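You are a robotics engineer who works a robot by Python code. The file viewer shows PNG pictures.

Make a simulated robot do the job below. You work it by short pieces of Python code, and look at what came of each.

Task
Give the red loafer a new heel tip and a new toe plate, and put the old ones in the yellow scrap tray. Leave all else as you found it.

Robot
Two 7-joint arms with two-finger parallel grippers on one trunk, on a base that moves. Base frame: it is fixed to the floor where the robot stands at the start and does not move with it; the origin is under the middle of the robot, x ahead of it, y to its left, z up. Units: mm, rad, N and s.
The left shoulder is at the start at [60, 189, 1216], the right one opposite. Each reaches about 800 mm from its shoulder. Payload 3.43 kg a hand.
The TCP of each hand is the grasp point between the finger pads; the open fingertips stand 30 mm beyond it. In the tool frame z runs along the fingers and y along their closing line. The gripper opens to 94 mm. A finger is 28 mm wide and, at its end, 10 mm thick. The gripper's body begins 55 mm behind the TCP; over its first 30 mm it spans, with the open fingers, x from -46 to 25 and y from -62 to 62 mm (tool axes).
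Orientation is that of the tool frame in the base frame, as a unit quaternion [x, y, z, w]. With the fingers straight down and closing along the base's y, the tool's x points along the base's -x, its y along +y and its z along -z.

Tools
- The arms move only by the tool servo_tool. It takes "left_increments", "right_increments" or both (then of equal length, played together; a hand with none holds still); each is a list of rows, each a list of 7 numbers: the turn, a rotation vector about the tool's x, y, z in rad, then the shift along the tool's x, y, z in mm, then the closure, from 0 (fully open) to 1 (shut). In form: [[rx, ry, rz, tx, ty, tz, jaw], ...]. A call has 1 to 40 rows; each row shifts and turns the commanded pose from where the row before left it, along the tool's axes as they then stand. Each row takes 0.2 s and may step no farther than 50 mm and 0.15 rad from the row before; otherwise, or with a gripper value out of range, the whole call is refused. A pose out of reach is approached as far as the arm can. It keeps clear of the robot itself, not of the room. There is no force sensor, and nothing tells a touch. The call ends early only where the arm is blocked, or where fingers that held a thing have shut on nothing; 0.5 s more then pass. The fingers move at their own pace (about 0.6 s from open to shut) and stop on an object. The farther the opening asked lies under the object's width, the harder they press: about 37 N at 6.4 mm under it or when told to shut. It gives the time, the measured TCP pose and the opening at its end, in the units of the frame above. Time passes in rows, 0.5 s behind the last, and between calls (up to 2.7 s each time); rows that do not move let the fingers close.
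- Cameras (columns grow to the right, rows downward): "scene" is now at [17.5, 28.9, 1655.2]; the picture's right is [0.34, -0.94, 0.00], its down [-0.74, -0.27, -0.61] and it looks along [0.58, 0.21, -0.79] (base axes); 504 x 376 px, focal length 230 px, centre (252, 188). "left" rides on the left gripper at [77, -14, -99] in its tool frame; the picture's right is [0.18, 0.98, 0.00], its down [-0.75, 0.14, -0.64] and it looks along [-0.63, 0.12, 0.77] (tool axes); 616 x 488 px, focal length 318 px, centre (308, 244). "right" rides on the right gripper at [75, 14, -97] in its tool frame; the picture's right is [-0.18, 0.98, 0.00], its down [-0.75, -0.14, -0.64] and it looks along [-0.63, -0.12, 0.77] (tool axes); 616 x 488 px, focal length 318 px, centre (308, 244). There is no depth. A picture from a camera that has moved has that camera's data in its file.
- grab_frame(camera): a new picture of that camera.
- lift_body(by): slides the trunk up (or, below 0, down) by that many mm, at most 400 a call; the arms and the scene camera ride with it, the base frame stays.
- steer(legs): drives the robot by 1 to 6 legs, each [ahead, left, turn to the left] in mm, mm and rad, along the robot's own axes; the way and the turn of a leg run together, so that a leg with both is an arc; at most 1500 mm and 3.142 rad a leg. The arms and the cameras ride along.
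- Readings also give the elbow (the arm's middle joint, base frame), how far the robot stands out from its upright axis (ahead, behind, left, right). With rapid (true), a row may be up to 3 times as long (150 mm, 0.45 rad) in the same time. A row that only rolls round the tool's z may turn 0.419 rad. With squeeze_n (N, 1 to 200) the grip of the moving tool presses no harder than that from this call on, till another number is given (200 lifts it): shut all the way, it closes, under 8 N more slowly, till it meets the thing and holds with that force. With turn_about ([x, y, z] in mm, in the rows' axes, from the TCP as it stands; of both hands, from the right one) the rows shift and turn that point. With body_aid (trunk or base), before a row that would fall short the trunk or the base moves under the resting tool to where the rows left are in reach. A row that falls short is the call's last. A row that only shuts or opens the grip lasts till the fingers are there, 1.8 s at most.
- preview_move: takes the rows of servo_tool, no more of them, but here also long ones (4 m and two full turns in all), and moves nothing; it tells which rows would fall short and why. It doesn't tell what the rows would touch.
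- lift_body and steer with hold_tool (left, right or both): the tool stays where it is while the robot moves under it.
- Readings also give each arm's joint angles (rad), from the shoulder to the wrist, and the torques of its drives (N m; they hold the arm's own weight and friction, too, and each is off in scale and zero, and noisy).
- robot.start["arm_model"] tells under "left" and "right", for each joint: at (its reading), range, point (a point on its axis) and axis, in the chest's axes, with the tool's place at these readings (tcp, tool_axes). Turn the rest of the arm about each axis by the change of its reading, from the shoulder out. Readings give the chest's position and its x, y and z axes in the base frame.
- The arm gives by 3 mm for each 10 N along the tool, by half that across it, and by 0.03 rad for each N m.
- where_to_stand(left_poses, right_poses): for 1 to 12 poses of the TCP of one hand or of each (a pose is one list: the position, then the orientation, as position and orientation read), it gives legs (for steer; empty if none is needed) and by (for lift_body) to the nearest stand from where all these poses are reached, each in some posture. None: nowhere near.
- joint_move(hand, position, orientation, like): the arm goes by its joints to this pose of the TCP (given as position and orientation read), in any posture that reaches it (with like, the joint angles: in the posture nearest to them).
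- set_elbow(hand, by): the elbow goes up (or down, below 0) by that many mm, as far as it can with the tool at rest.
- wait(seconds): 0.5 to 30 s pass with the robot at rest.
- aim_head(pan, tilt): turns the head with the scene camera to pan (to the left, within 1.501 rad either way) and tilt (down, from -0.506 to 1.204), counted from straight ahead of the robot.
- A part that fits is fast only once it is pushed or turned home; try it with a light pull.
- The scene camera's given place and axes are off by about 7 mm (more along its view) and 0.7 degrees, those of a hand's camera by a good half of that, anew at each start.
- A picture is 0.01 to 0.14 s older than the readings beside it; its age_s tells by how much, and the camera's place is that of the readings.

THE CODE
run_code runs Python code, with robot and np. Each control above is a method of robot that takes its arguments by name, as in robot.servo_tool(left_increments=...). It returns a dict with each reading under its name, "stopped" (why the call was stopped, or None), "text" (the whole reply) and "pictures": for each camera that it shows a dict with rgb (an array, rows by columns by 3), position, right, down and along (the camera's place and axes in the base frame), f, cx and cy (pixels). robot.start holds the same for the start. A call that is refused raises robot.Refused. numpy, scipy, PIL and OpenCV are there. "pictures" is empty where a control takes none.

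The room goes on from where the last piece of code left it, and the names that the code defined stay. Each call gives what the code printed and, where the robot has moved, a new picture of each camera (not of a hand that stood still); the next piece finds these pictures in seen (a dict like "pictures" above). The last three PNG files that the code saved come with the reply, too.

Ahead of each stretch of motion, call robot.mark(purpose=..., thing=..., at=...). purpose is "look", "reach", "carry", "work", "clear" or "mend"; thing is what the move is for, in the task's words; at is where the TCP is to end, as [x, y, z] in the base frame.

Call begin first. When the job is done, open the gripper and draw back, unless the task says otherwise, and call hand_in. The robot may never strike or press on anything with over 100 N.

Request:
begin()

```text
The code runs in /workdir/runs/start0.
t: 0.0
left_position: [370.5, 322.3, 1009.7]
left_orientation: [0.001, 1.0, 0.0, -0.001]
left_opening: 94.1
left_joint angles: [0.405, 0.375, 0.419, 1.936, 0.0, 0.41, -0.405]
left_joint torques: [0.38, -12.14, -5.67, -3.29, 0.03, -0.08, 0.04]
left_elbow: [238.7, 265.2, 1448.5]
right_position: [347.0, 31.3, 979.3]
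right_orientation: [0.0, 1.0, 0.0, -0.001]
right_opening: 93.7
right_joint angles: [-0.653, 0.552, 0.346, 1.864, 0.0, 0.38, 0.653]
right_joint torques: [-1.06, -11.47, -7.96, -3.08, -0.01, -0.24, 0.05]
right_elbow: [244.9, -49.9, 1422.3]
trunk travel left (down, up): [-788.0, 202.0]
robot x, y, heading: [-0.1, 0.8, 0.002]
stands out: [422.0, 248.0, 385.0, 279.0]
chest position: [0.4, 2.7, 1216.2]
chest axes: [[1.0, 0.0, -0.0014], [0.0, 1.0, -0.0011], [0.0014, 0.0011, 1.0]]
head pan, tilt: [0.346, 0.911]
at 0 s; pictures: scene, right, left
```

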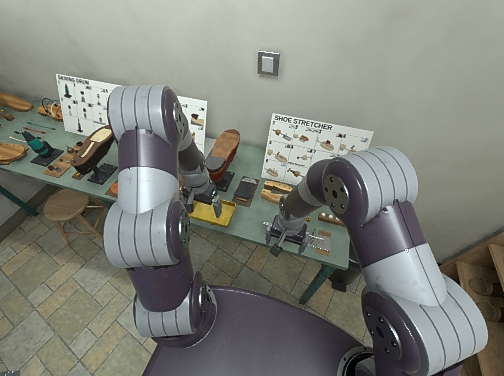

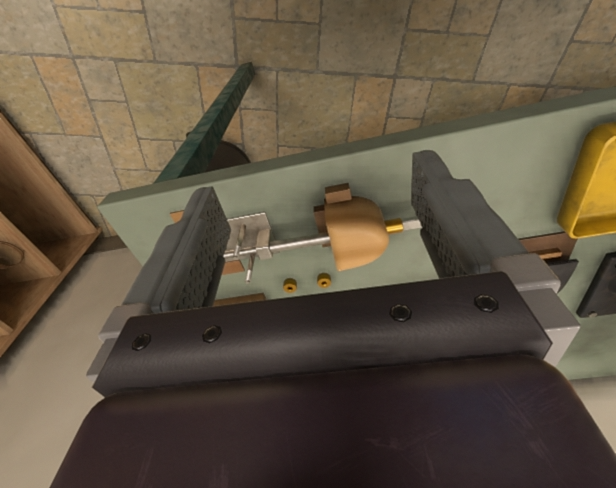

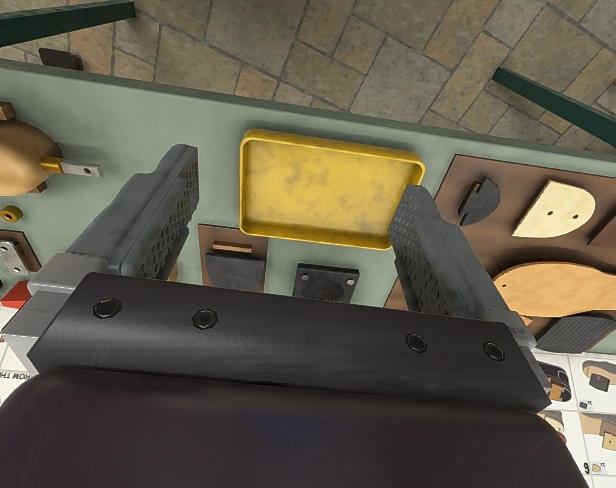

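```python
from PIL import Image
import cv2
print(robot.start.keys())
for k,v in robot.start['pictures'].items():
    print(k,{a:(b if a!='rgb' else b.shape) for a,b in v.items()})
print(robot.start['arm_model'])
def up(p,name,box=None,s=3):
    im=Image.fromarray(np.array(p['rgb']).astype(np.uint8))
    if box: im=im.crop(box)
    im=im.resize((int(im.width*s),int(im.height*s)),Image.LANCZOS); im.save(name)
P=robot.start['pictures']
up(P['scene'],'a.png',(0,50,380,300),4)
up(P['left'],'b.png',None,2)
```

```text
dict_keys(['stopped', 'text', 't', 'left_position', 'left_orientation', 'left_opening', 'left_joint angles', 'left_joint torques', 'left_elbow', 'right_position', 'right_orientation', 'right_opening', 'right_joint angles', 'right_joint torques', 'right_elbow', 'trunk travel left (down, up)', 'robot x, y, heading', 'stands out', 'chest position', 'chest axes', 'head pan, tilt', 'pictures', 'arm_model'])
scene {'position': array([  17.5,   28.9, 1655.2]), 'right': array([ 3.391e-01, -9.408e-01,  6.000e-04]), 'down': array([-0.7441, -0.2686, -0.6117]), 'along': array([ 0.5756,  0.207 , -0.7911]), 'f': 229.7, 'cx': 252.0, 'cy': 188.0, 'age_s': 0.026, 'rgb': (376, 504, 3)}
right {'position': array([ 272.9,   45.1, 1076.1]), 'right': array([0.1839, 0.9829, 0.    ]), 'down': array([ 0.7533, -0.141 ,  0.6423]), 'along': array([ 0.6314, -0.1181, -0.7664]), 'f': 318.2, 'cx': 308.0, 'cy': 244.0, 'age_s': 0.027, 'rgb': (488, 616, 3)}
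left {'position': array([ 294.9,  307.4, 1110.4]), 'right': array([-0.1831,  0.9831, -0.    ]), 'down': array([0.7548, 0.1407, 0.6407]), 'along': array([ 0.6299,  0.1172, -0.7678]), 'f': 318.2, 'cx': 308.0, 'cy': 244.0, 'age_s': 0.035, 'rgb': (488, 616, 3)}
{'left': {'at': [0.40544, 0.37577, 0.41958, 1.93522, 0.0, 0.4105, -0.40561], 'range': [[-2.25147, 2.25147], [-0.31416, 2.70526], [-0.45379, 1.65806], [0.03491, 2.56563], [-2.86234, 2.86234], [-2.00713, 0.95993], [-3.00197, 3.00197]], 'point': [[58.4, 187.6, -99.3], [58.3, 187.5, 0.7], [111.6, 210.3, 148.5], [238.0, 264.5, 235.1], [299.1, 290.7, 169.7], [366.8, 319.9, 1.2], [367.0, 320.0, -68.8]], 'axis': [[-0.0014, -0.0011, 1.0], [-0.3944, 0.9189, 0.0005], [-0.3944, 0.9189, 0.0005], [-0.3944, 0.9189, 0.0005], [-0.3684, -0.1586, 0.916], [-0.3944, 0.9189, 0.0005], [-0.0019, -0.0013, 1.0]], 'slides': [False, False, False, False, False, False, False], 'tcp': [367.2, 320.2, -203.8], 'tool_axes': [[-1.0, 0.0001, -0.0019], [0.0001, 1.0, 0.0013], [0.0019, 0.0013, -1.0]]}, 'right': {'at': [-0.65328, 0.55187, 0.34505, 1.86331, -0.00035, 0.38101, 0.65363], 'range': [[-2.25147, 2.25147], [-0.31416, 2.70526], [-0.45379, 1.65806], [0.03491, 2.56563], [-2.86234, 2.86234], [-2.00713, 0.95993], [-3.00197, 3.00197]], 'point': [[58.4, -190.1, -99.7], [58.3, -190.2, 0.3], [124.2, -139.7, 135.6], [239.8, -51.3, 207.8], [291.0, -12.0, 140.5], [345.6, 29.8, -30.1], [345.8, 29.9, -100.1]], 'axis': [[0.0014, 0.0011, -1.0], [-0.6079, 0.7941, 0.0], [-0.6079, 0.7941, 0.0], [-0.6079, 0.7941, 0.0], [0.2969, 0.2273, -0.9275], [-0.6081, 0.7939, -0.0001], [0.0017, 0.0012, -1.0]], 'slides': [False, False, False, False, False, False, False], 'tcp': [346.0, 30.0, -235.1], 'tool_axes': [[-1.0, -0.0001, -0.0017], [-0.0001, 1.0, 0.0012], [0.0017, 0.0012, -1.0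]]}}
at 0 s; pictures: a.png, b.png
```

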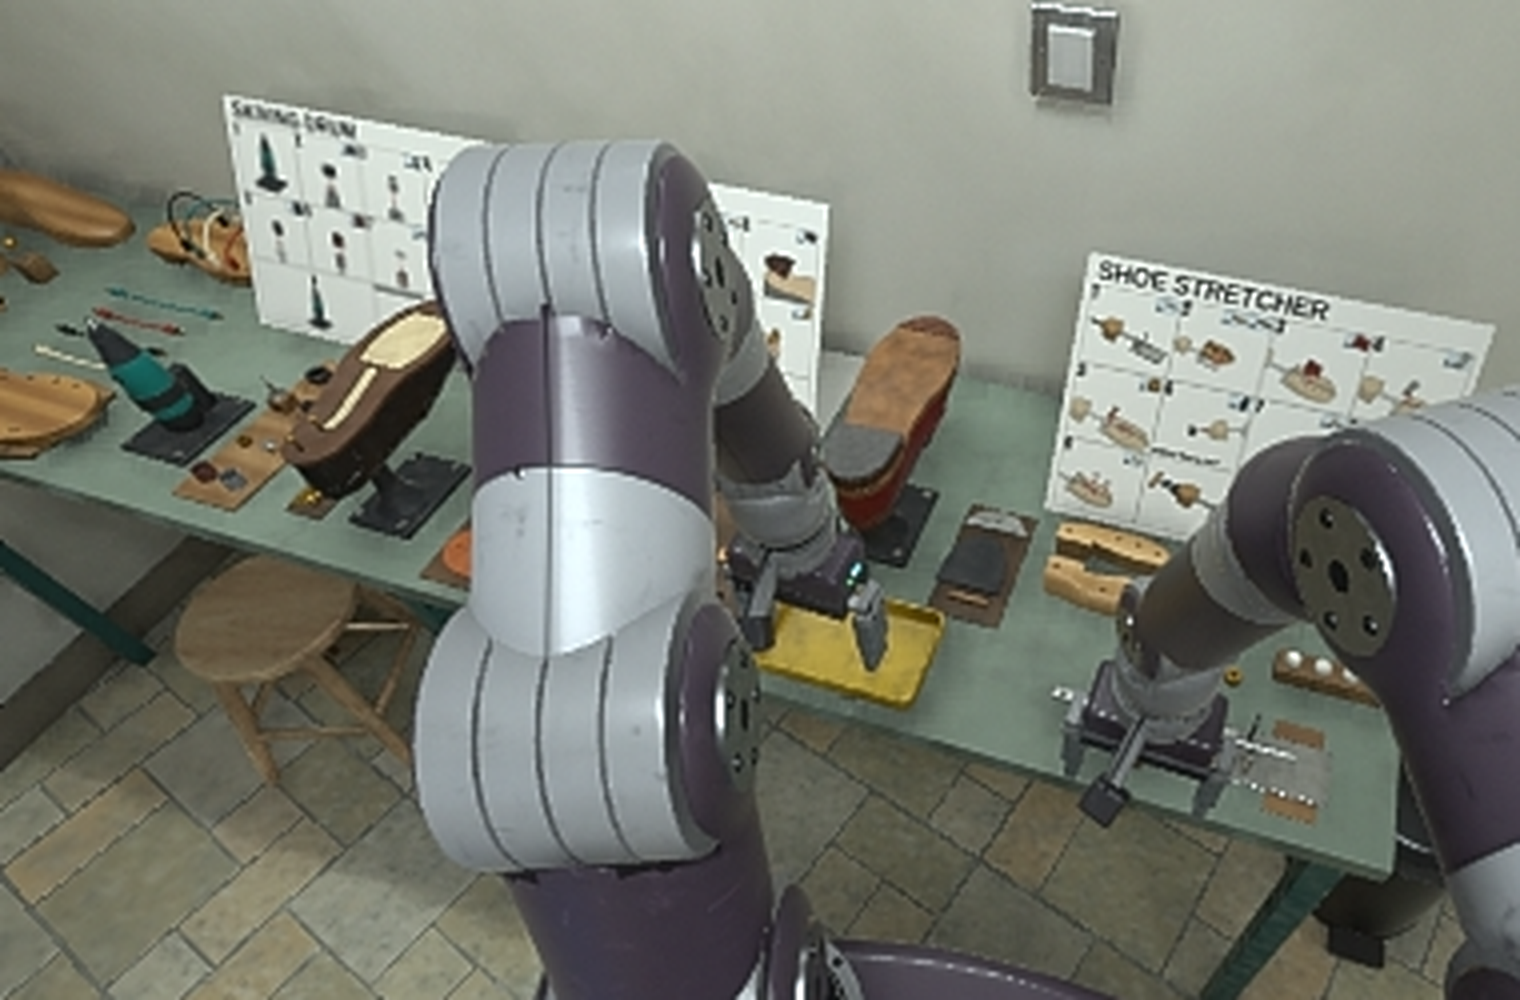

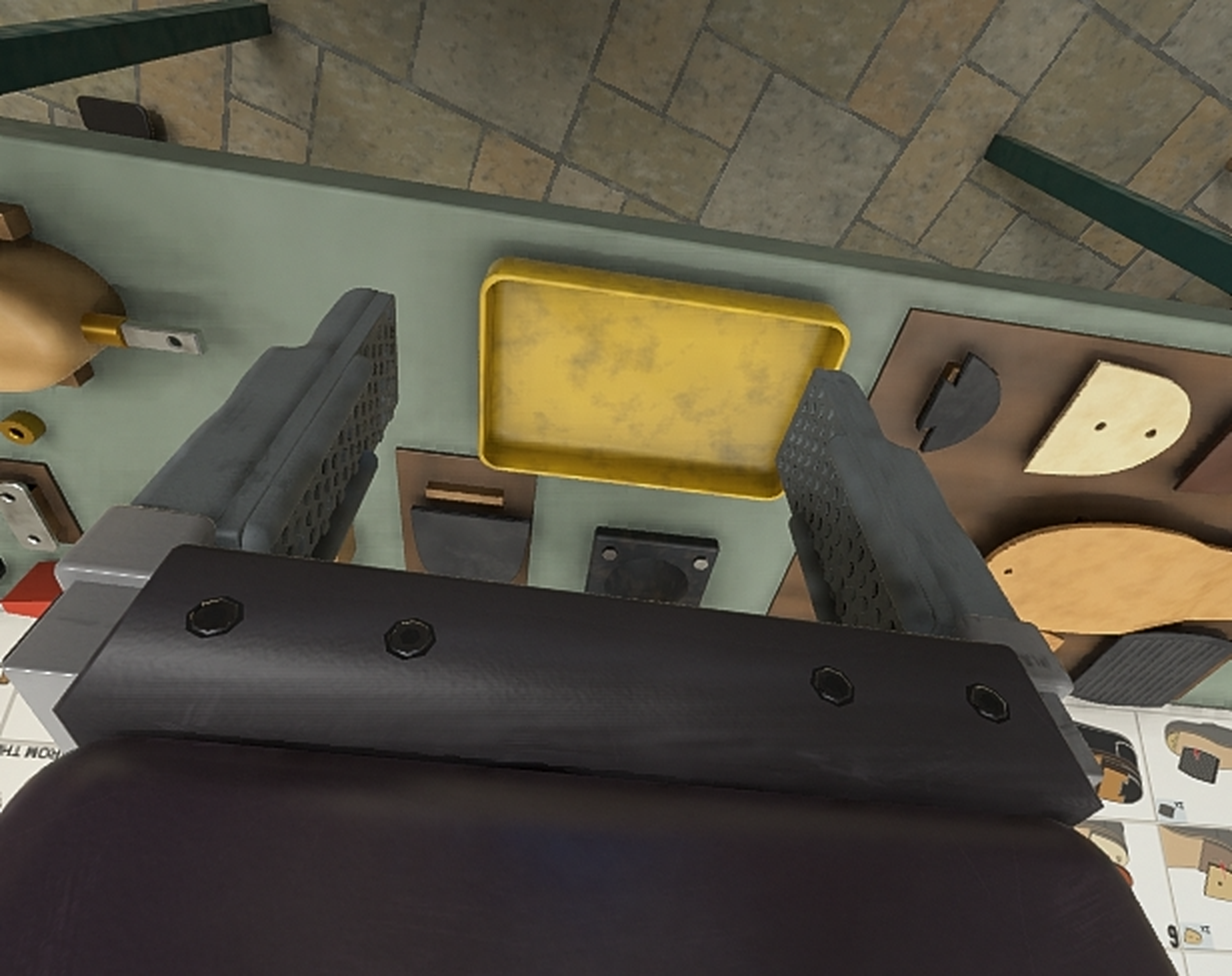

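```python
up(P['scene'],'a.png',(180,115,290,235),10)
up(P['right'],'b.png',(416,60,616,400),4)
up(P['left'],'c.png',(170,200,420,320),6)
```

```text
at 0 s; pictures: a.png, b.png, c.png
```

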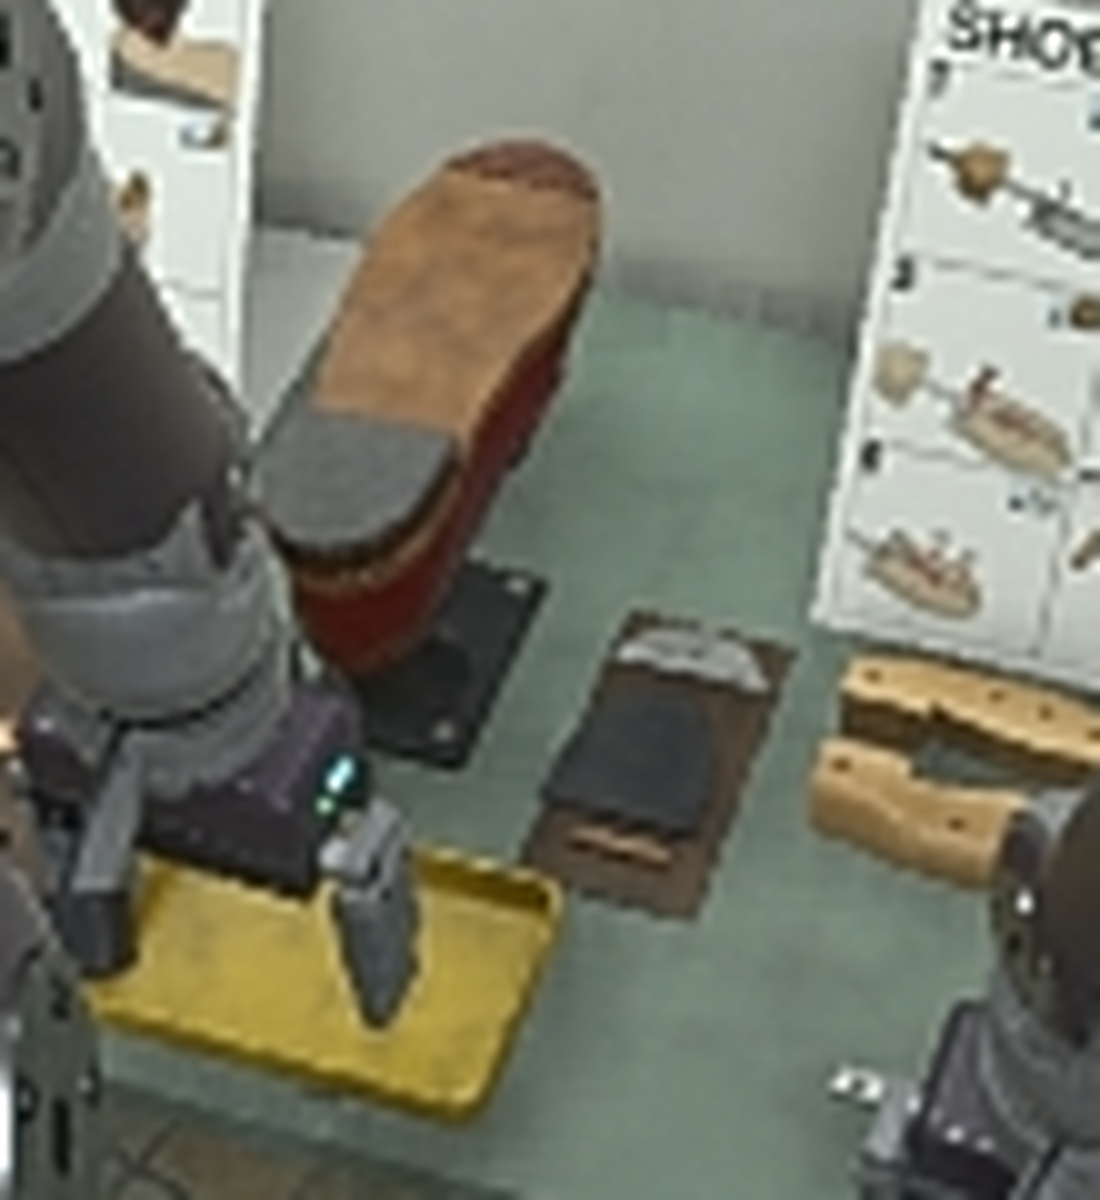

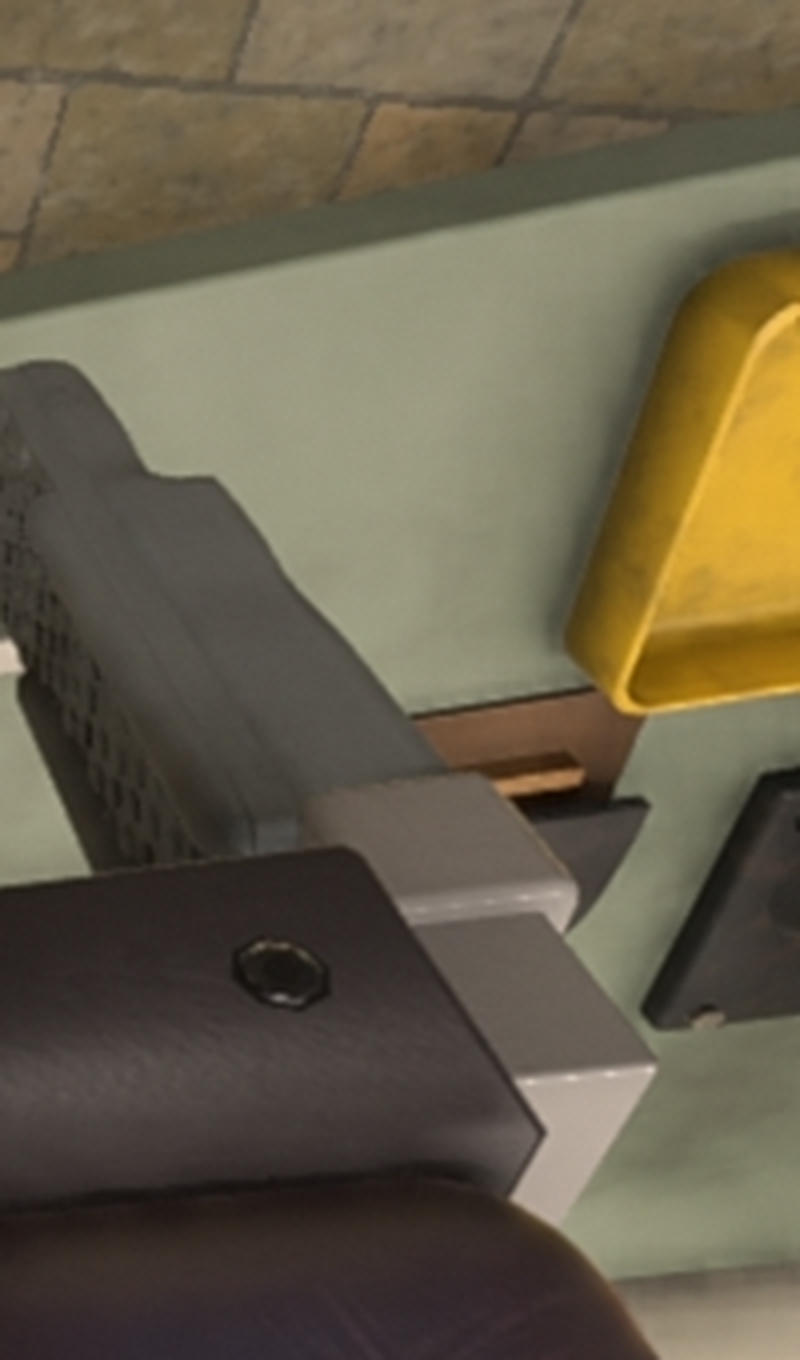

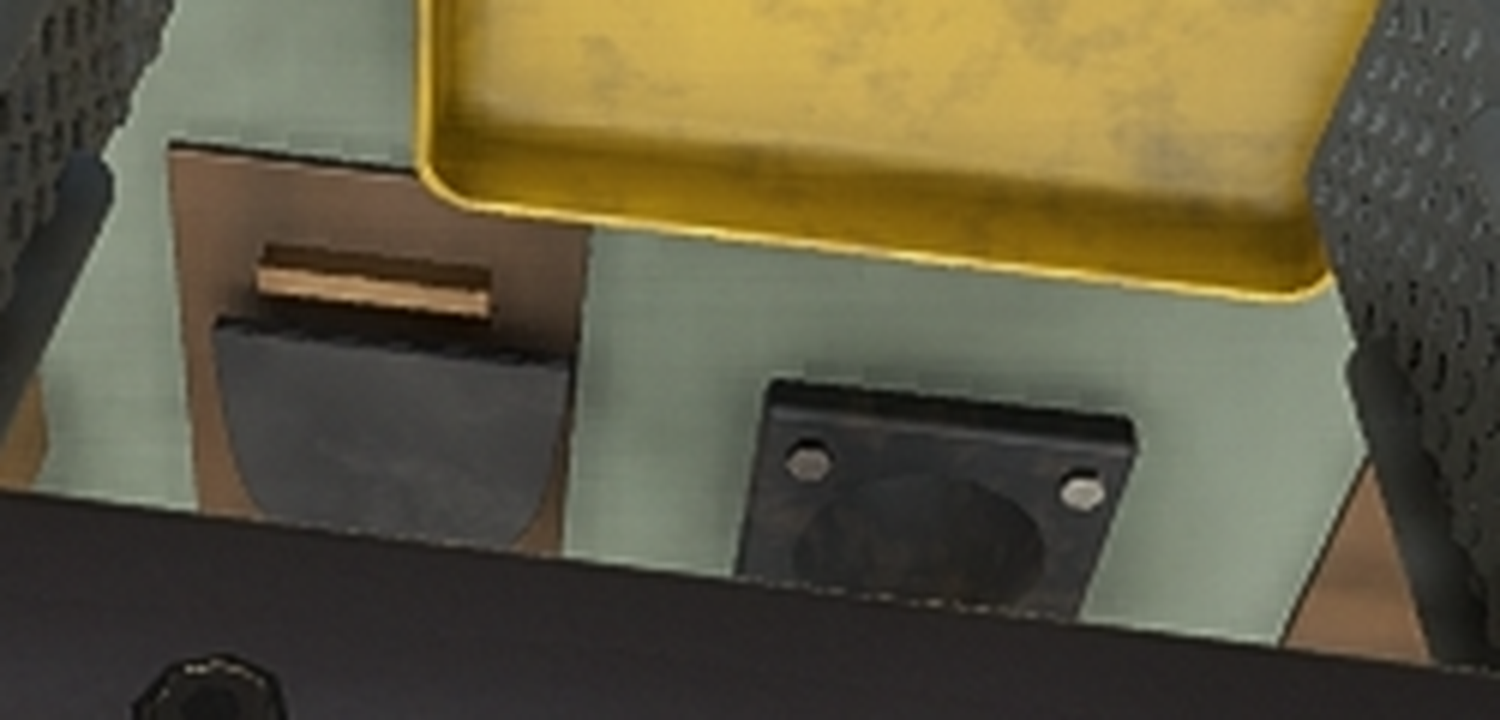

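```python
from scipy.spatial.transform import Rotation as Rot
def ray(p,u,v):
    d=np.array(p['along'])+np.array(p['right'])*(u-p['cx'])/p['f']+np.array(p['down'])*(v-p['cy'])/p['f']
    return np.array(p['position'],float),d/np.linalg.norm(d)
def atz(p,u,v,z):
    o,d=ray(p,u,v); return o+d*(z-o[2])/d[2]
def tri(obs):
    A=np.zeros((3,3));b=np.zeros(3)
    rs=[ray(*o) for o in obs]
    for o,d in rs:
        M=np.eye(3)-np.outer(d,d);A+=M;b+=M@o
    x=np.linalg.solve(A,b)
    return x.round(1),[round(float(np.linalg.norm(np.cross(x-o,d))),1) for o,d in rs]
def proj(p,X):
    d=np.array(X,float)-np.array(p['position']);z=d@np.array(p['along'])
    return np.stack([p['cx']+p['f']*(d@np.array(p['right']))/z,p['cy']+p['f']*(d@np.array(p['down']))/z],-1)
S,L,R=P['scene'],P['left'],P['right']
print('mat corner near right',tri([(S,180+69.5,115+91.8),(L,170+170/6,200+148/6)]))
print('heel new corner left',tri([(S,180+54.3,115+79.5),(L,170+573/6,200+367/6),(R,416+648/4,60+803/4)]))
print('heel new corner left LR',tri([(L,170+573/6,200+367/6),(R,416+648/4,60+803/4)]))
print('heel new corner right',tri([(S,180+69.3,115+82.8),(L,170+215/6,200+330/6)]))
print('stand bolt near right',tri([(S,180+44.3,115+73.0),(L,170+810/6,200+462/6)]))
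print('rest left end',tri([(L,170+490/6,200+305/6),(R,416+582/4,60+778/4)]))
print('yellow bead',tri([(L,10.5,215),(R,324,281)]))
```

```text
mat corner near right (array([527.6, 223.8, 818.1]), [1.4, 1.4])
heel new corner left (array([573.7, 307.2, 810.8]), [7.1, 4.5, 4.2])
heel new corner left LR (array([578.2, 305. , 808.5]), [2.1, 2.1])
heel new corner right (array([558.9, 236. , 835.3]), [0.2, 0.2])
stand bolt near right (array([561.3, 354.2, 848.7]), [1.5, 1.5])
rest left end (array([567.2, 285.9, 805.2]), [1.7, 1.7])
yellow bead (array([559.3,  11.5, 807.9]), [2.8, 2.8])
at 0 s; pictures: none, as the robot has not moved
```

```python
np.set_printoptions(precision=2,suppress=True,linewidth=160)
for z in (795,810):
    print(z,'stand',atz(L,170+768/6,200+410/6,z),atz(L,170+1140/6,200+445/6,z),atz(L,170+920/6,200+540/6,z), atz(S,180+46,115+76.5,z),atz(S,180+54.7,115+57.7,z),atz(R,416+775/4,60+780/4,z),atz(R,416+660/4,60+1030/4,z))
    print('tray',[atz(L,u,v,z+20) for u,v in [(241,138),(426,162),(392,250),(240,234)]])
    print('bench edge',atz(L,100,84,z-10),atz(L,600,162,z-10),atz(R,105,203,z-10),atz(R,600,102,z-10),atz(S,348,266,z-10))
for z in (940,960,980,1000,1020):
    print(z,'heel',atz(S,216,162.5,z),atz(S,210.5,156,z),atz(S,225.5,158.5,z),'toe',atz(S,233,131.5,z))
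```

```text
795 stand [599.14 349.99 795.  ] [594.45 437.29 795.  ] [636.   393.78 795.  ] [582.61 361.38 795.  ] [704.86 367.92 795.  ] [587.1  350.72 795.  ] [710.98 360.12 795.  ]
tray [array([420.44, 266.26, 815.  ]), array([411.26, 448.47, 815.  ]), array([527.79, 455.69, 815.  ]), array([536.83, 270.92, 815.  ])]
bench edge [405.38 129.42 785.  ] [388.16 650.31 785.  ] [ 415.86 -204.12  785.  ] [401.17 279.19 785.  ] [ 422.42 -212.84  785.  ]
810 stand [584.67 347.96 810.  ] [580.21 431.12 810.  ] [619.78 389.67 810.  ] [572.75 355.58 810.  ] [692.88 362.01 810.  ] [570.34 334.41 810.  ] [687.6  343.31 810.  ]
tray [array([414.07, 268.34, 830.  ]), array([405.35, 441.31, 830.  ]), array([515.96, 448.16, 830.  ]), array([524.54, 272.77, 830.  ])]
bench edge [400.28 137.62 800.  ] [383.86 634.5  800.  ] [ 408.49 -191.28  800.  ] [394.56 267.12 800.  ] [ 415.44 -208.68  800.  ]
940 heel [615.8  408.87 940.  ] [643.56 448.7  940.  ] [651.84 380.21 940.  ] toe [833.05 420.6  940.  ]
960 heel [599.06 398.24 960.  ] [626.05 436.96 960.  ] [634.1  370.38 960.  ] toe [810.24 409.64 960.  ]
980 heel [582.33 387.62 980.  ] [608.54 425.22 980.  ] [616.36 360.56 980.  ] toe [787.43 398.69 980.  ]
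1000 heel [ 565.6   376.99 1000.  ] [ 591.04  413.48 1000.  ] [ 598.62  350.73 1000.  ] toe [ 764.63  387.74 1000.  ]
1020 heel [ 548.87  366.37 1020.  ] [ 573.53  401.74 1020.  ] [ 580.88  340.91 1020.  ] toe [ 741.82  376.78 1020.  ]
at 0 s; pictures: none, as the robot has not moved
```

```python
def Rd(yaw_deg=0,pitch_deg=0):
    # fingers down; yaw about base z; pitch>0 leans the fingers forward (toward the tool's -x)
    return Rot.from_euler('z',yaw_deg,degrees=True)*Rot.from_euler('y',180-pitch_deg,degrees=True)
def pose(p,R): return [float(x) for x in p]+[float(x) for x in R.as_quat()]
sets={
 'toe0':[pose([800,405,995],Rd(0)),pose([800,405,1060],Rd(0))],
 'toe90':[pose([800,405,995],Rd(90)),pose([800,405,1060],Rd(90))],
 'all':[pose([800,405,995],Rd(0)),pose([800,405,1060],Rd(0)),pose([585,390,1000],Rd(0)),pose([585,390,1100],Rd(0)),pose([475,360,840],Rd(0)),pose([620,270,830],Rd(180)),pose([690,270,830],Rd(0))],
}
for k,v in sets.items():
    print(k,robot.where_to_stand(left_poses=v)['text'])
    print(k,'R',robot.where_to_stand(right_poses=v)['text'])
for u,v in [(250,288),(300,303),(210,284),(345,330)]: print(atz(S,u,v,1116))
print('legs',atz(S,302,305,0),atz(L,495,72,0),atz(L,135,8,0),atz(R,248,64,0),'stool',atz(S,68,245,0),atz(S,103,240,0),atz(S,66,205,450))
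```

```text
toe0 legs: [[300.0, 75.0, 0.0]]
by: 0.0
toe0 R legs: [[375.0, 300.0, 0.0]]
by: 0.0
toe90 legs: [[300.0, 75.0, 0.0]]
by: 0.0
toe90 R legs: [[375.0, 300.0, 0.0]]
by: 0.0
all legs: [[300.0, 75.0, 0.0]]
by: 0.0
all R legs: [[300.0, 225.0, 0.0], [0.0, 0.0, 0.524]]
by: 0.0
[ 144.32   79.   1116.  ]
[ 152.11  -32.07 1116.  ]
[ 121.86  166.3  1116.  ]
[ 134.15 -127.9  1116.  ]
legs [ 423.44 -173.17    0.  ] [408.81 924.23   0.  ] [ 446.44 -158.6     0.  ] [ 435.4  -167.96   -0.  ] stool [ 226.85 1597.42    0.  ] [ 350.66 1375.29    0.  ] [ 371.69 1395.51  450.  ]
at 0 s; pictures: scene
```

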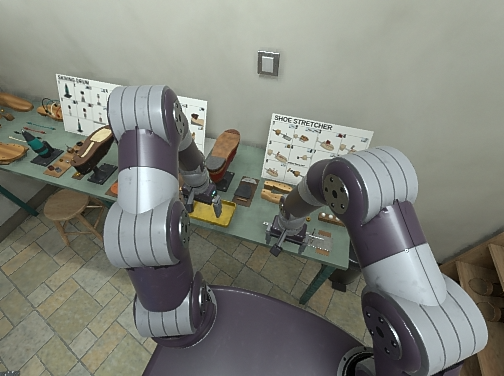

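```python
from scipy.optimize import least_squares
AM=robot.start['arm_model']
def fk(q,h='left'):
    m=AM[h];Rr=np.eye(3);t=np.zeros(3);pts=[]
    for i in range(7):
        a=np.array(m['axis'][i]);a/=np.linalg.norm(a);p=np.array(m['point'][i])
        pts.append(Rr@p+t)
        Ri=Rot.from_rotvec(a*(q[i]-m['at'][i])).as_matrix()
        t=t+Rr@(p-Ri@p);Rr=Rr@Ri
    return Rr@np.array(m['tcp'])+t,Rr@np.array(m['tool_axes']).T,pts
def ik(p,Rt,base=(0,0,0),cz=1216,h='left',q0=None):
    m=AM[h];Rb=Rot.from_euler('z',base[2])
    pl=Rb.inv().apply(np.array(p)-[base[0],base[1],cz]);Rl=(Rb.inv()*Rt).as_matrix()
    lo,hi=np.array(m['range']).T
    q0=np.array(m['at'] if q0 is None else q0)
    def f(q):
        a,b,_=fk(q,h);return np.r_[a-pl,300*Rot.from_matrix(b@Rl.T).as_rotvec(),0.3*(q-q0)]
    r=least_squares(f,np.clip(q0,lo+1e-3,hi-1e-3),bounds=(lo,hi))
    return r.x,np.linalg.norm(r.fun[:6])
for d in (450,480,500,520,540,560,580):
    print(d,*ik([58+d,188,995],Rd(0)))
def rows_to(p0,R0,p1,R1,jaw):
    return [list((R0.inv()*R1).as_rotvec())+list(R0.inv().apply(np.array(p1)-p0))+[jaw]]
p0=np.array(robot.start['left_position']);R0=Rot.from_quat(robot.start['left_orientation'])
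for tgt in ([540,300,1000],[560,300,1000],[580,300,1000],[600,300,1000],[560,300,1100],[230,260,850]):
    print(tgt,robot.preview_move(left_increments=rows_to(p0,R0,tgt,Rd(0),0))['text'])
```

```text
450 [ 0.    0.73  0.26  1.49  0.    0.66 -0.  ] 0.0005813550310712557
480 [ 0.    0.83  0.21  1.36  0.    0.74 -0.  ] 0.0007479244642054318
500 [ 0.    0.9   0.17  1.27  0.    0.81 -0.  ] 0.0009129570522362498
520 [ 0.    0.98  0.12  1.16  0.    0.88 -0.  ] 0.0011461149322023246
540 [ 0.    1.08  0.07  1.04  0.    0.96 -0.  ] 0.0015004602765686678
560 [ 0.    1.25 -0.22  1.12  0.    0.96 -0.  ] 9.433099072823298
580 [ 0.    1.28 -0.22  1.06  0.    0.96 -0.  ] 21.17157776891157
[540, 300, 1000] every row is in reach
[560, 300, 1000] every row is in reach
[580, 300, 1000] every row is in reach
[600, 300, 1000] left hand would fall short: row 1 (row 1: joint 6 at its end (1 is at the shoulder); short by 8.0 mm and 0.0 rad; the last pose is in reach with the trunk moved by 50.0 mm; with body_aid the robot looks for a place from which the rows are in reach)
[560, 300, 1100] left hand would fall short: row 1 (row 1: joint 6 at its end (1 is at the shoulder); short by 25.0 mm and 0.0 rad; the last pose is in reach with the trunk moved by 50.0 mm; with body_aid the robot looks for a place from which the rows are in reach)
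[230, 260, 850] every row is in reach
at 0 s; pictures: scene
```

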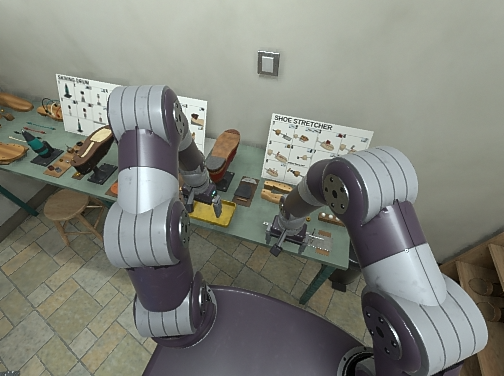

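```python
for cz in (1316,1346):
  for base in [(230,70,0),(250,70,0)]:
    print(cz,base)
    for p,yaw in [([800,405,995],0),([800,405,1070],0),([820,405,1000],0),([585,390,1000],0),([475,360,840],0),([620,270,830],0),([700,270,830],0)]:
        print('   ',p,*ik(p,Rd(yaw),base,cz))
```

```text
1316 (230, 70, 0)
    [800, 405, 995] [ 0.28  1.27  0.09  0.98  0.    0.8  -0.28] 0.0015768160591293086
    [800, 405, 1070] [ 0.28  1.09  0.09  1.07  0.    0.89 -0.28] 0.0013509926018359163
    [820, 405, 1000] [ 0.27  1.36  0.02  0.85  0.    0.9  -0.27] 0.0022330751503873312
    [585, 390, 1000] [ 0.42  0.65  0.56  1.81  0.    0.13 -0.42] 0.00018486145302538858
    [475, 360, 840] [ 0.5   1.07  0.82  1.62 -0.   -0.37 -0.5 ] 0.0005706894394813057
    [620, 270, 830] [ 0.04  1.27  0.44  1.45 -0.04 -0.02  0.01] 0.005491773933852362
    [700, 270, 830] [ 0.03  1.4   0.32  1.17  0.    0.26 -0.03] 0.0009548573175226203
1316 (250, 70, 0)
    [800, 405, 995] [ 0.29  1.18  0.15  1.09  0.    0.72 -0.29] 0.0011851251651041896
    [800, 405, 1070] [ 0.29  1.01  0.14  1.18  0.    0.81 -0.29] 0.0010408311114075395
    [820, 405, 1000] [ 0.28  1.26  0.09  0.99  0.    0.81 -0.28] 0.001551962457823387
    [585, 390, 1000] [ 0.45  0.61  0.59  1.86  0.    0.08 -0.45] 0.0003006979580867148
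    [475, 360, 840] [ 0.55  1.06  0.87  1.64 -0.   -0.42 -0.55] 0.000624344525396524
    [620, 270, 830] [ 0.04  1.21  0.56  1.44 -0.01 -0.07 -0.03] 0.0015364827812903588
    [700, 270, 830] [ 0.03  1.35  0.37  1.23  0.01  0.19 -0.04] 0.0009588396563333125
1346 (230, 70, 0)
    [800, 405, 995] [ 0.28  1.36  0.08  0.92  0.    0.78 -0.28] 0.0017790485189658903
    [800, 405, 1070] [ 0.28  1.16  0.1   1.04  0.    0.85 -0.28] 0.001407400325061918
    [820, 405, 1000] [ 0.27  1.46  0.    0.79  0.    0.89 -0.27] 0.002632777171695956
    [585, 390, 1000] [ 0.42  0.74  0.57  1.75  0.01  0.08 -0.43] 0.00023798588225653356
    [475, 360, 840] [ 0.5   1.2   0.79  1.53 -0.   -0.37 -0.5 ] 0.0005826816117627304
    [620, 270, 830] [ 0.04  1.39  0.4   1.37 -0.05 -0.02  0.01] 0.006010171188213465
    [700, 270, 830] [ 0.03  1.52  0.28  1.07  0.    0.27 -0.03] 0.001100983033641368
1346 (250, 70, 0)
    [800, 405, 995] [ 0.29  1.27  0.14  1.04  0.    0.69 -0.29] 0.0013072062157956379
    [800, 405, 1070] [ 0.29  1.07  0.15  1.15  0.    0.77 -0.29] 0.0010767344312964092
    [820, 405, 1000] [ 0.28  1.34  0.08  0.93  0.    0.79 -0.28] 0.0017382988496984575
    [585, 390, 1000] [ 0.45  0.78  0.47  1.89 -0.07 -0.01 -0.38] 0.005141737814833557
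    [475, 360, 840] [ 0.55  1.19  0.83  1.55 -0.   -0.42 -0.55] 0.000631970938544528
    [620, 270, 830] [ 0.04  1.33  0.53  1.36 -0.01 -0.07 -0.02] 0.0015910242468030144
    [700, 270, 830] [ 0.03  1.47  0.33  1.14  0.01  0.2  -0.04] 0.0010478629215884521
at 0 s; pictures: none, as the robot has not moved
```

```python
robot.mark(purpose="reach",thing="old heel tip of the red loafer",at=[610,392,1120])
r=robot.lift_body(by=110);print(r['text'])
V={}
V['S0']=S;V['L0']=L;V['R0']=R
def grab(c,name):
    g=robot.grab_frame(camera=c);p=g['pictures'][c];V[name]=p
    if c!='scene' and c+'_position' in g:
        p['tp']=np.array(g[c+'_position']);p['tq']=np.array(g[c+'_orientation'])
    return g
g=grab('left','L1');print(g['text']);grab('scene','S1');grab('right','R1')
```

```text
t: 1.9
left_position: [371.3, 322.1, 1120.4]
left_orientation: [0.001, 1.0, 0.0, -0.001]
left_opening: 94.1
left_joint angles: [0.405, 0.375, 0.419, 1.934, 0.002, 0.414, -0.405]
left_joint torques: [0.67, -12.5, -5.86, -2.82, 0.04, 0.0, 0.03]
left_elbow: [239.0, 267.0, 1558.2]
right_position: [350.4, 31.9, 1087.7]
right_orientation: [0.0, 1.0, 0.0, -0.001]
right_opening: 93.7
right_joint angles: [-0.653, 0.557, 0.337, 1.868, 0.0, 0.382, 0.653]
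right_joint torques: [-0.7, -12.12, -8.04, -2.6, 0.05, -0.21, 0.06]
right_elbow: [239.2, -50.3, 1534.0]
trunk travel left (down, up): [-898.0, 92.0]
robot x, y, heading: [-0.1, 0.8, 0.002]
stands out: [423.0, 248.0, 385.0, 279.0]
chest position: [1.1, 2.2, 1325.8]
chest axes: [[1.0, 0.0, -0.0018], [0.0, 1.0, -0.0013], [0.0018, 0.0013, 1.0]]
head pan, tilt: [0.346, 0.911]
taken
at 2 s; pictures: scene, right, left
```

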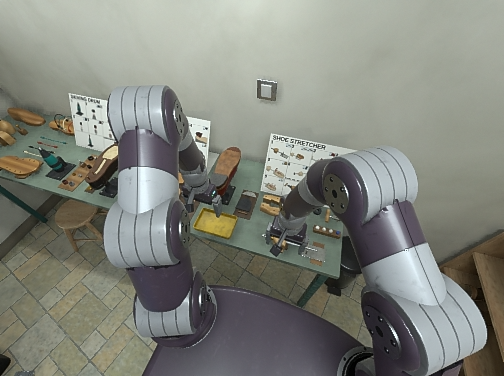

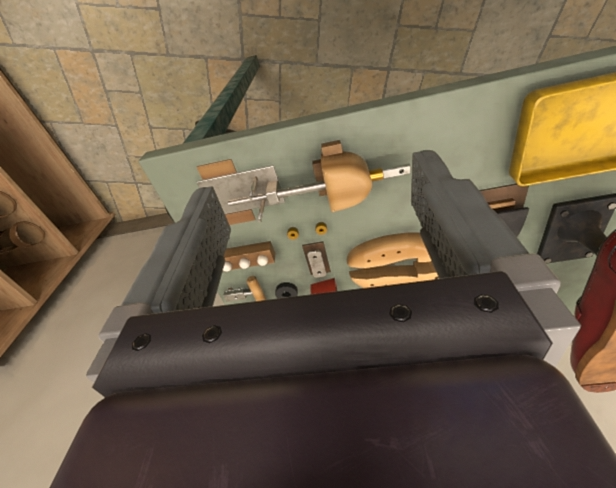

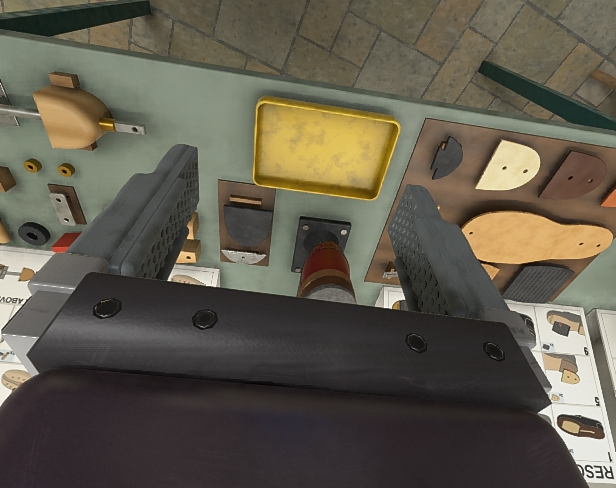

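```python
def keep(name,p,r,h='left'):
    p=dict(p);p['tp']=np.array(r[h+'_position']);p['tq']=np.array(r[h+'_orientation']);V[name]=p;return p
keep('L1',V['L1'],r);keep('L0',V['L0'],robot.start)
up(V['L1'],'a.png',(200,170,380,310),8)
up(V['S1'],'b.png',(180,135,280,245),10)
up(V['R1'],'c.png',(466,170,616,400),5)
print(g.keys())
```

```text
dict_keys(['stopped', 'text', 'taken', 'pictures'])
at 2 s; pictures: a.png, b.png, c.png
```

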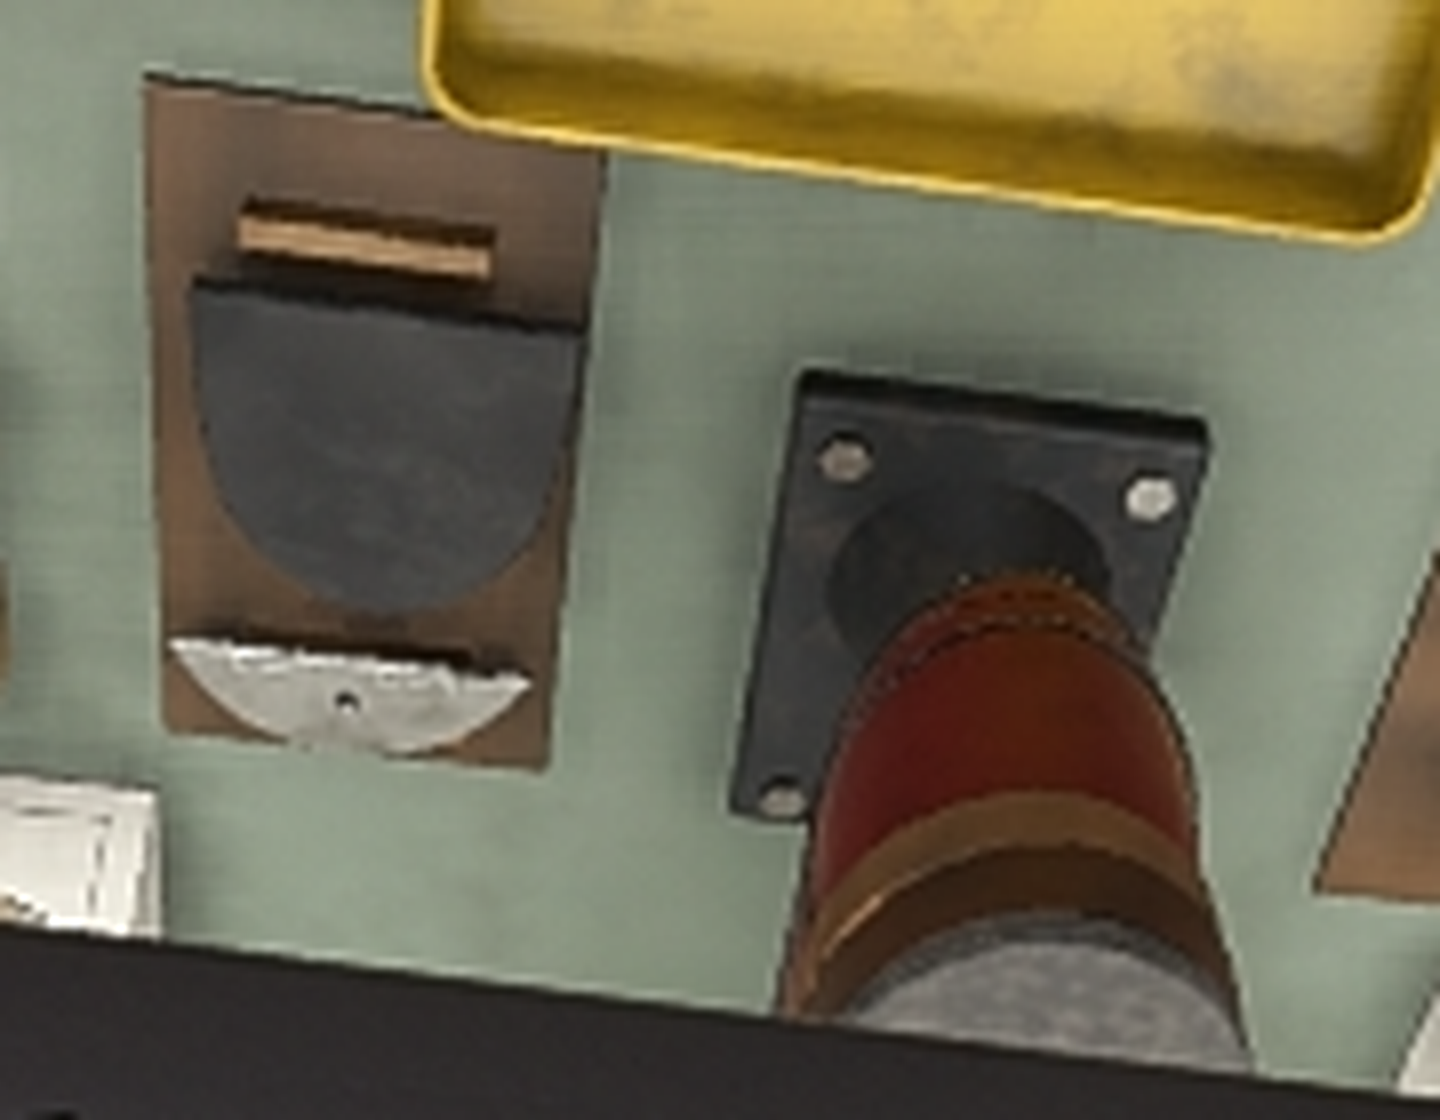

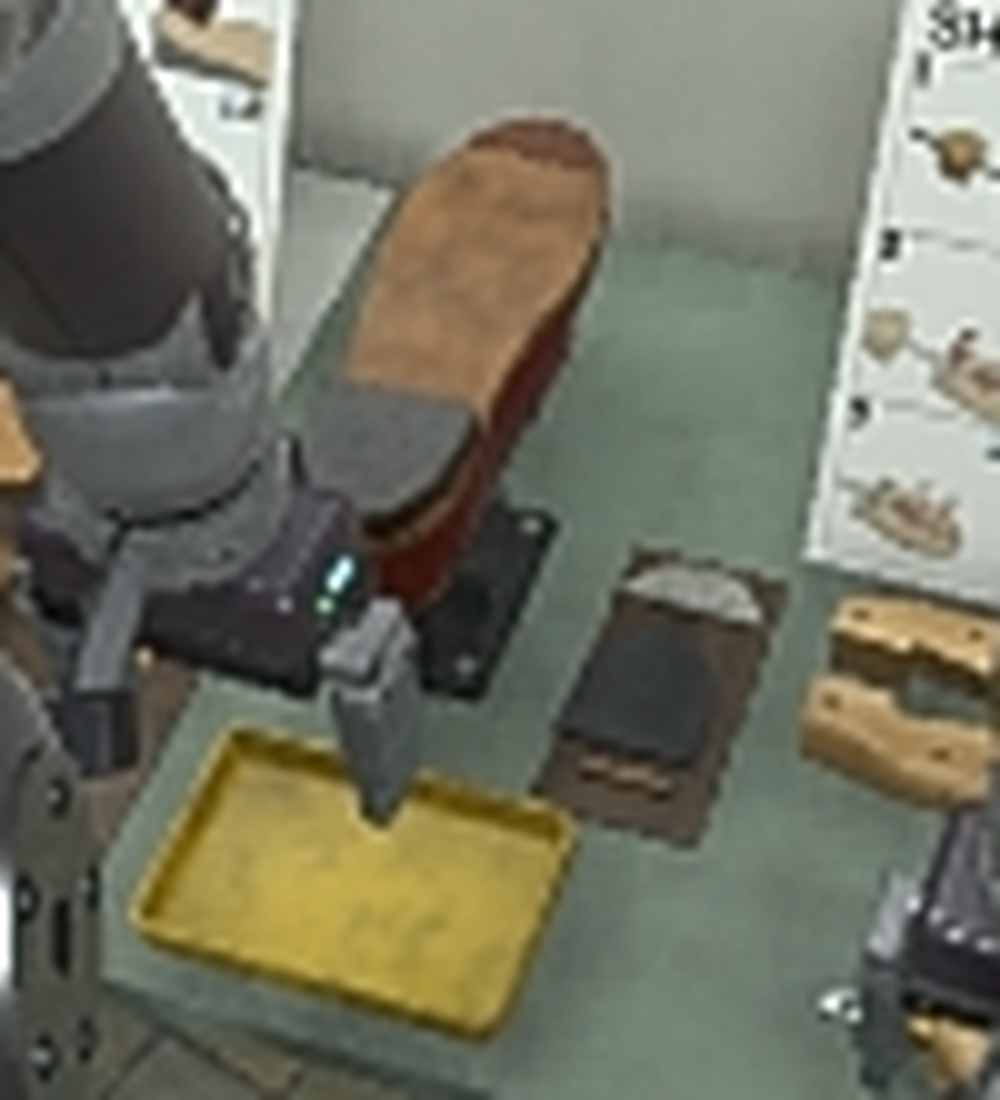

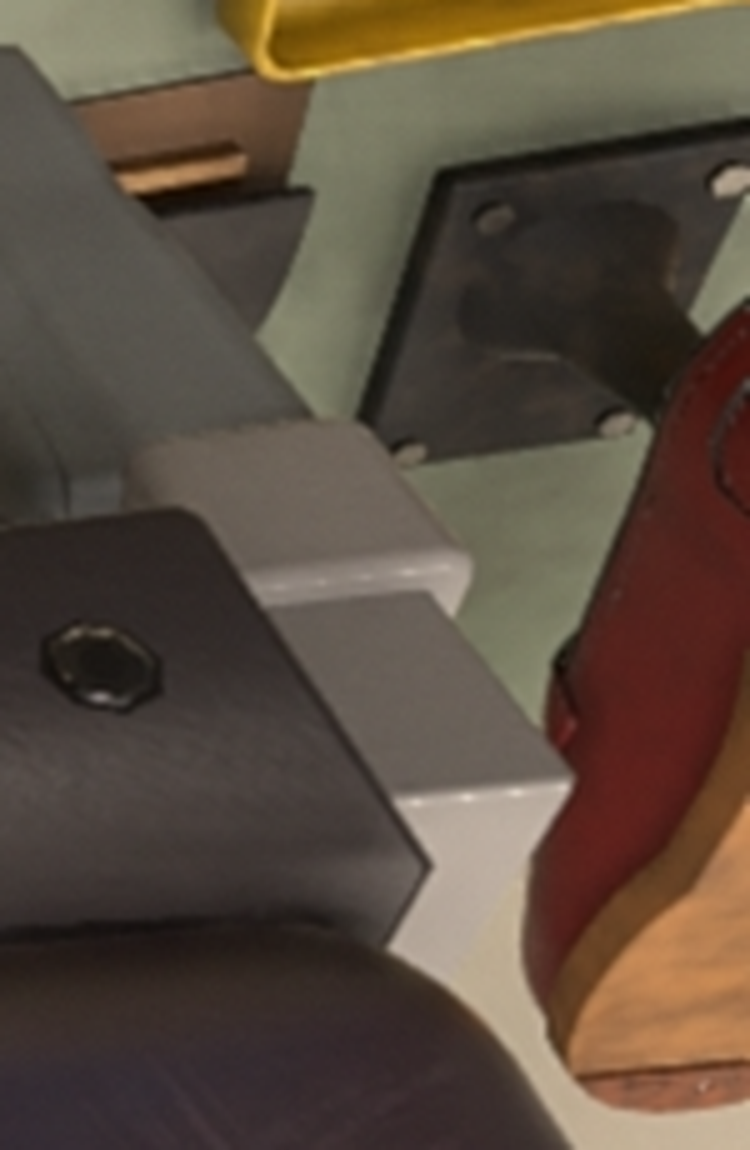

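```python
print('heel apex',tri([(V['L1'],332.5,287.5),(S,212,169)]))
print('toe plate right corner',tri([(V['R1'],466+580/5,170+1080/5),(V['S1'],180+60,135+17.5)]))
robot.mark(purpose="reach",thing="old heel tip of the red loafer",at=[610,392,1120])
r=robot.steer(legs=[[140,41,0]]);print(r['text'])
grab('left','L2');keep('L2',V['L2'],r);grab('scene','S2');grab('right','R2')
up(V['L2'],'a.png',(170,80,410,310),5)
```

```text
heel apex (array([530.7, 377.7, 997.1]), [0.5, 0.5])
toe plate right corner (array([807.7, 369.5, 953.6]), [8.6, 8.6])
t: 3.9
left_position: [510.0, 362.0, 1119.2]
left_orientation: [0.002, 1.0, 0.0, -0.001]
left_opening: 94.1
left_joint angles: [0.407, 0.374, 0.421, 1.936, 0.002, 0.412, -0.408]
left_joint torques: [0.85, -12.49, -5.48, -2.99, 0.06, -0.17, 0.02]
left_elbow: [379.7, 305.7, 1558.9]
right_position: [488.8, 72.2, 1088.9]
right_orientation: [0.0, 1.0, 0.0, -0.001]
right_opening: 93.7
right_joint angles: [-0.653, 0.555, 0.337, 1.869, -0.002, 0.382, 0.654]
right_joint torques: [-1.17, -11.84, -7.57, -2.82, -0.06, -0.27, 0.13]
right_elbow: [379.8, -9.8, 1532.8]
trunk travel left (down, up): [-898.0, 92.0]
robot x, y, heading: [137.9, 40.7, 0.0]
stands out: [423.0, 259.0, 385.0, 279.0]
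chest position: [142.3, 43.4, 1325.0]
chest axes: [[1.0, -0.0016, -0.0019], [0.0016, 1.0, -0.0013], [0.0019, 0.0013, 1.0]]
head pan, tilt: [0.346, 0.911]
at 4 s; pictures: scene, right, left, a.png
```

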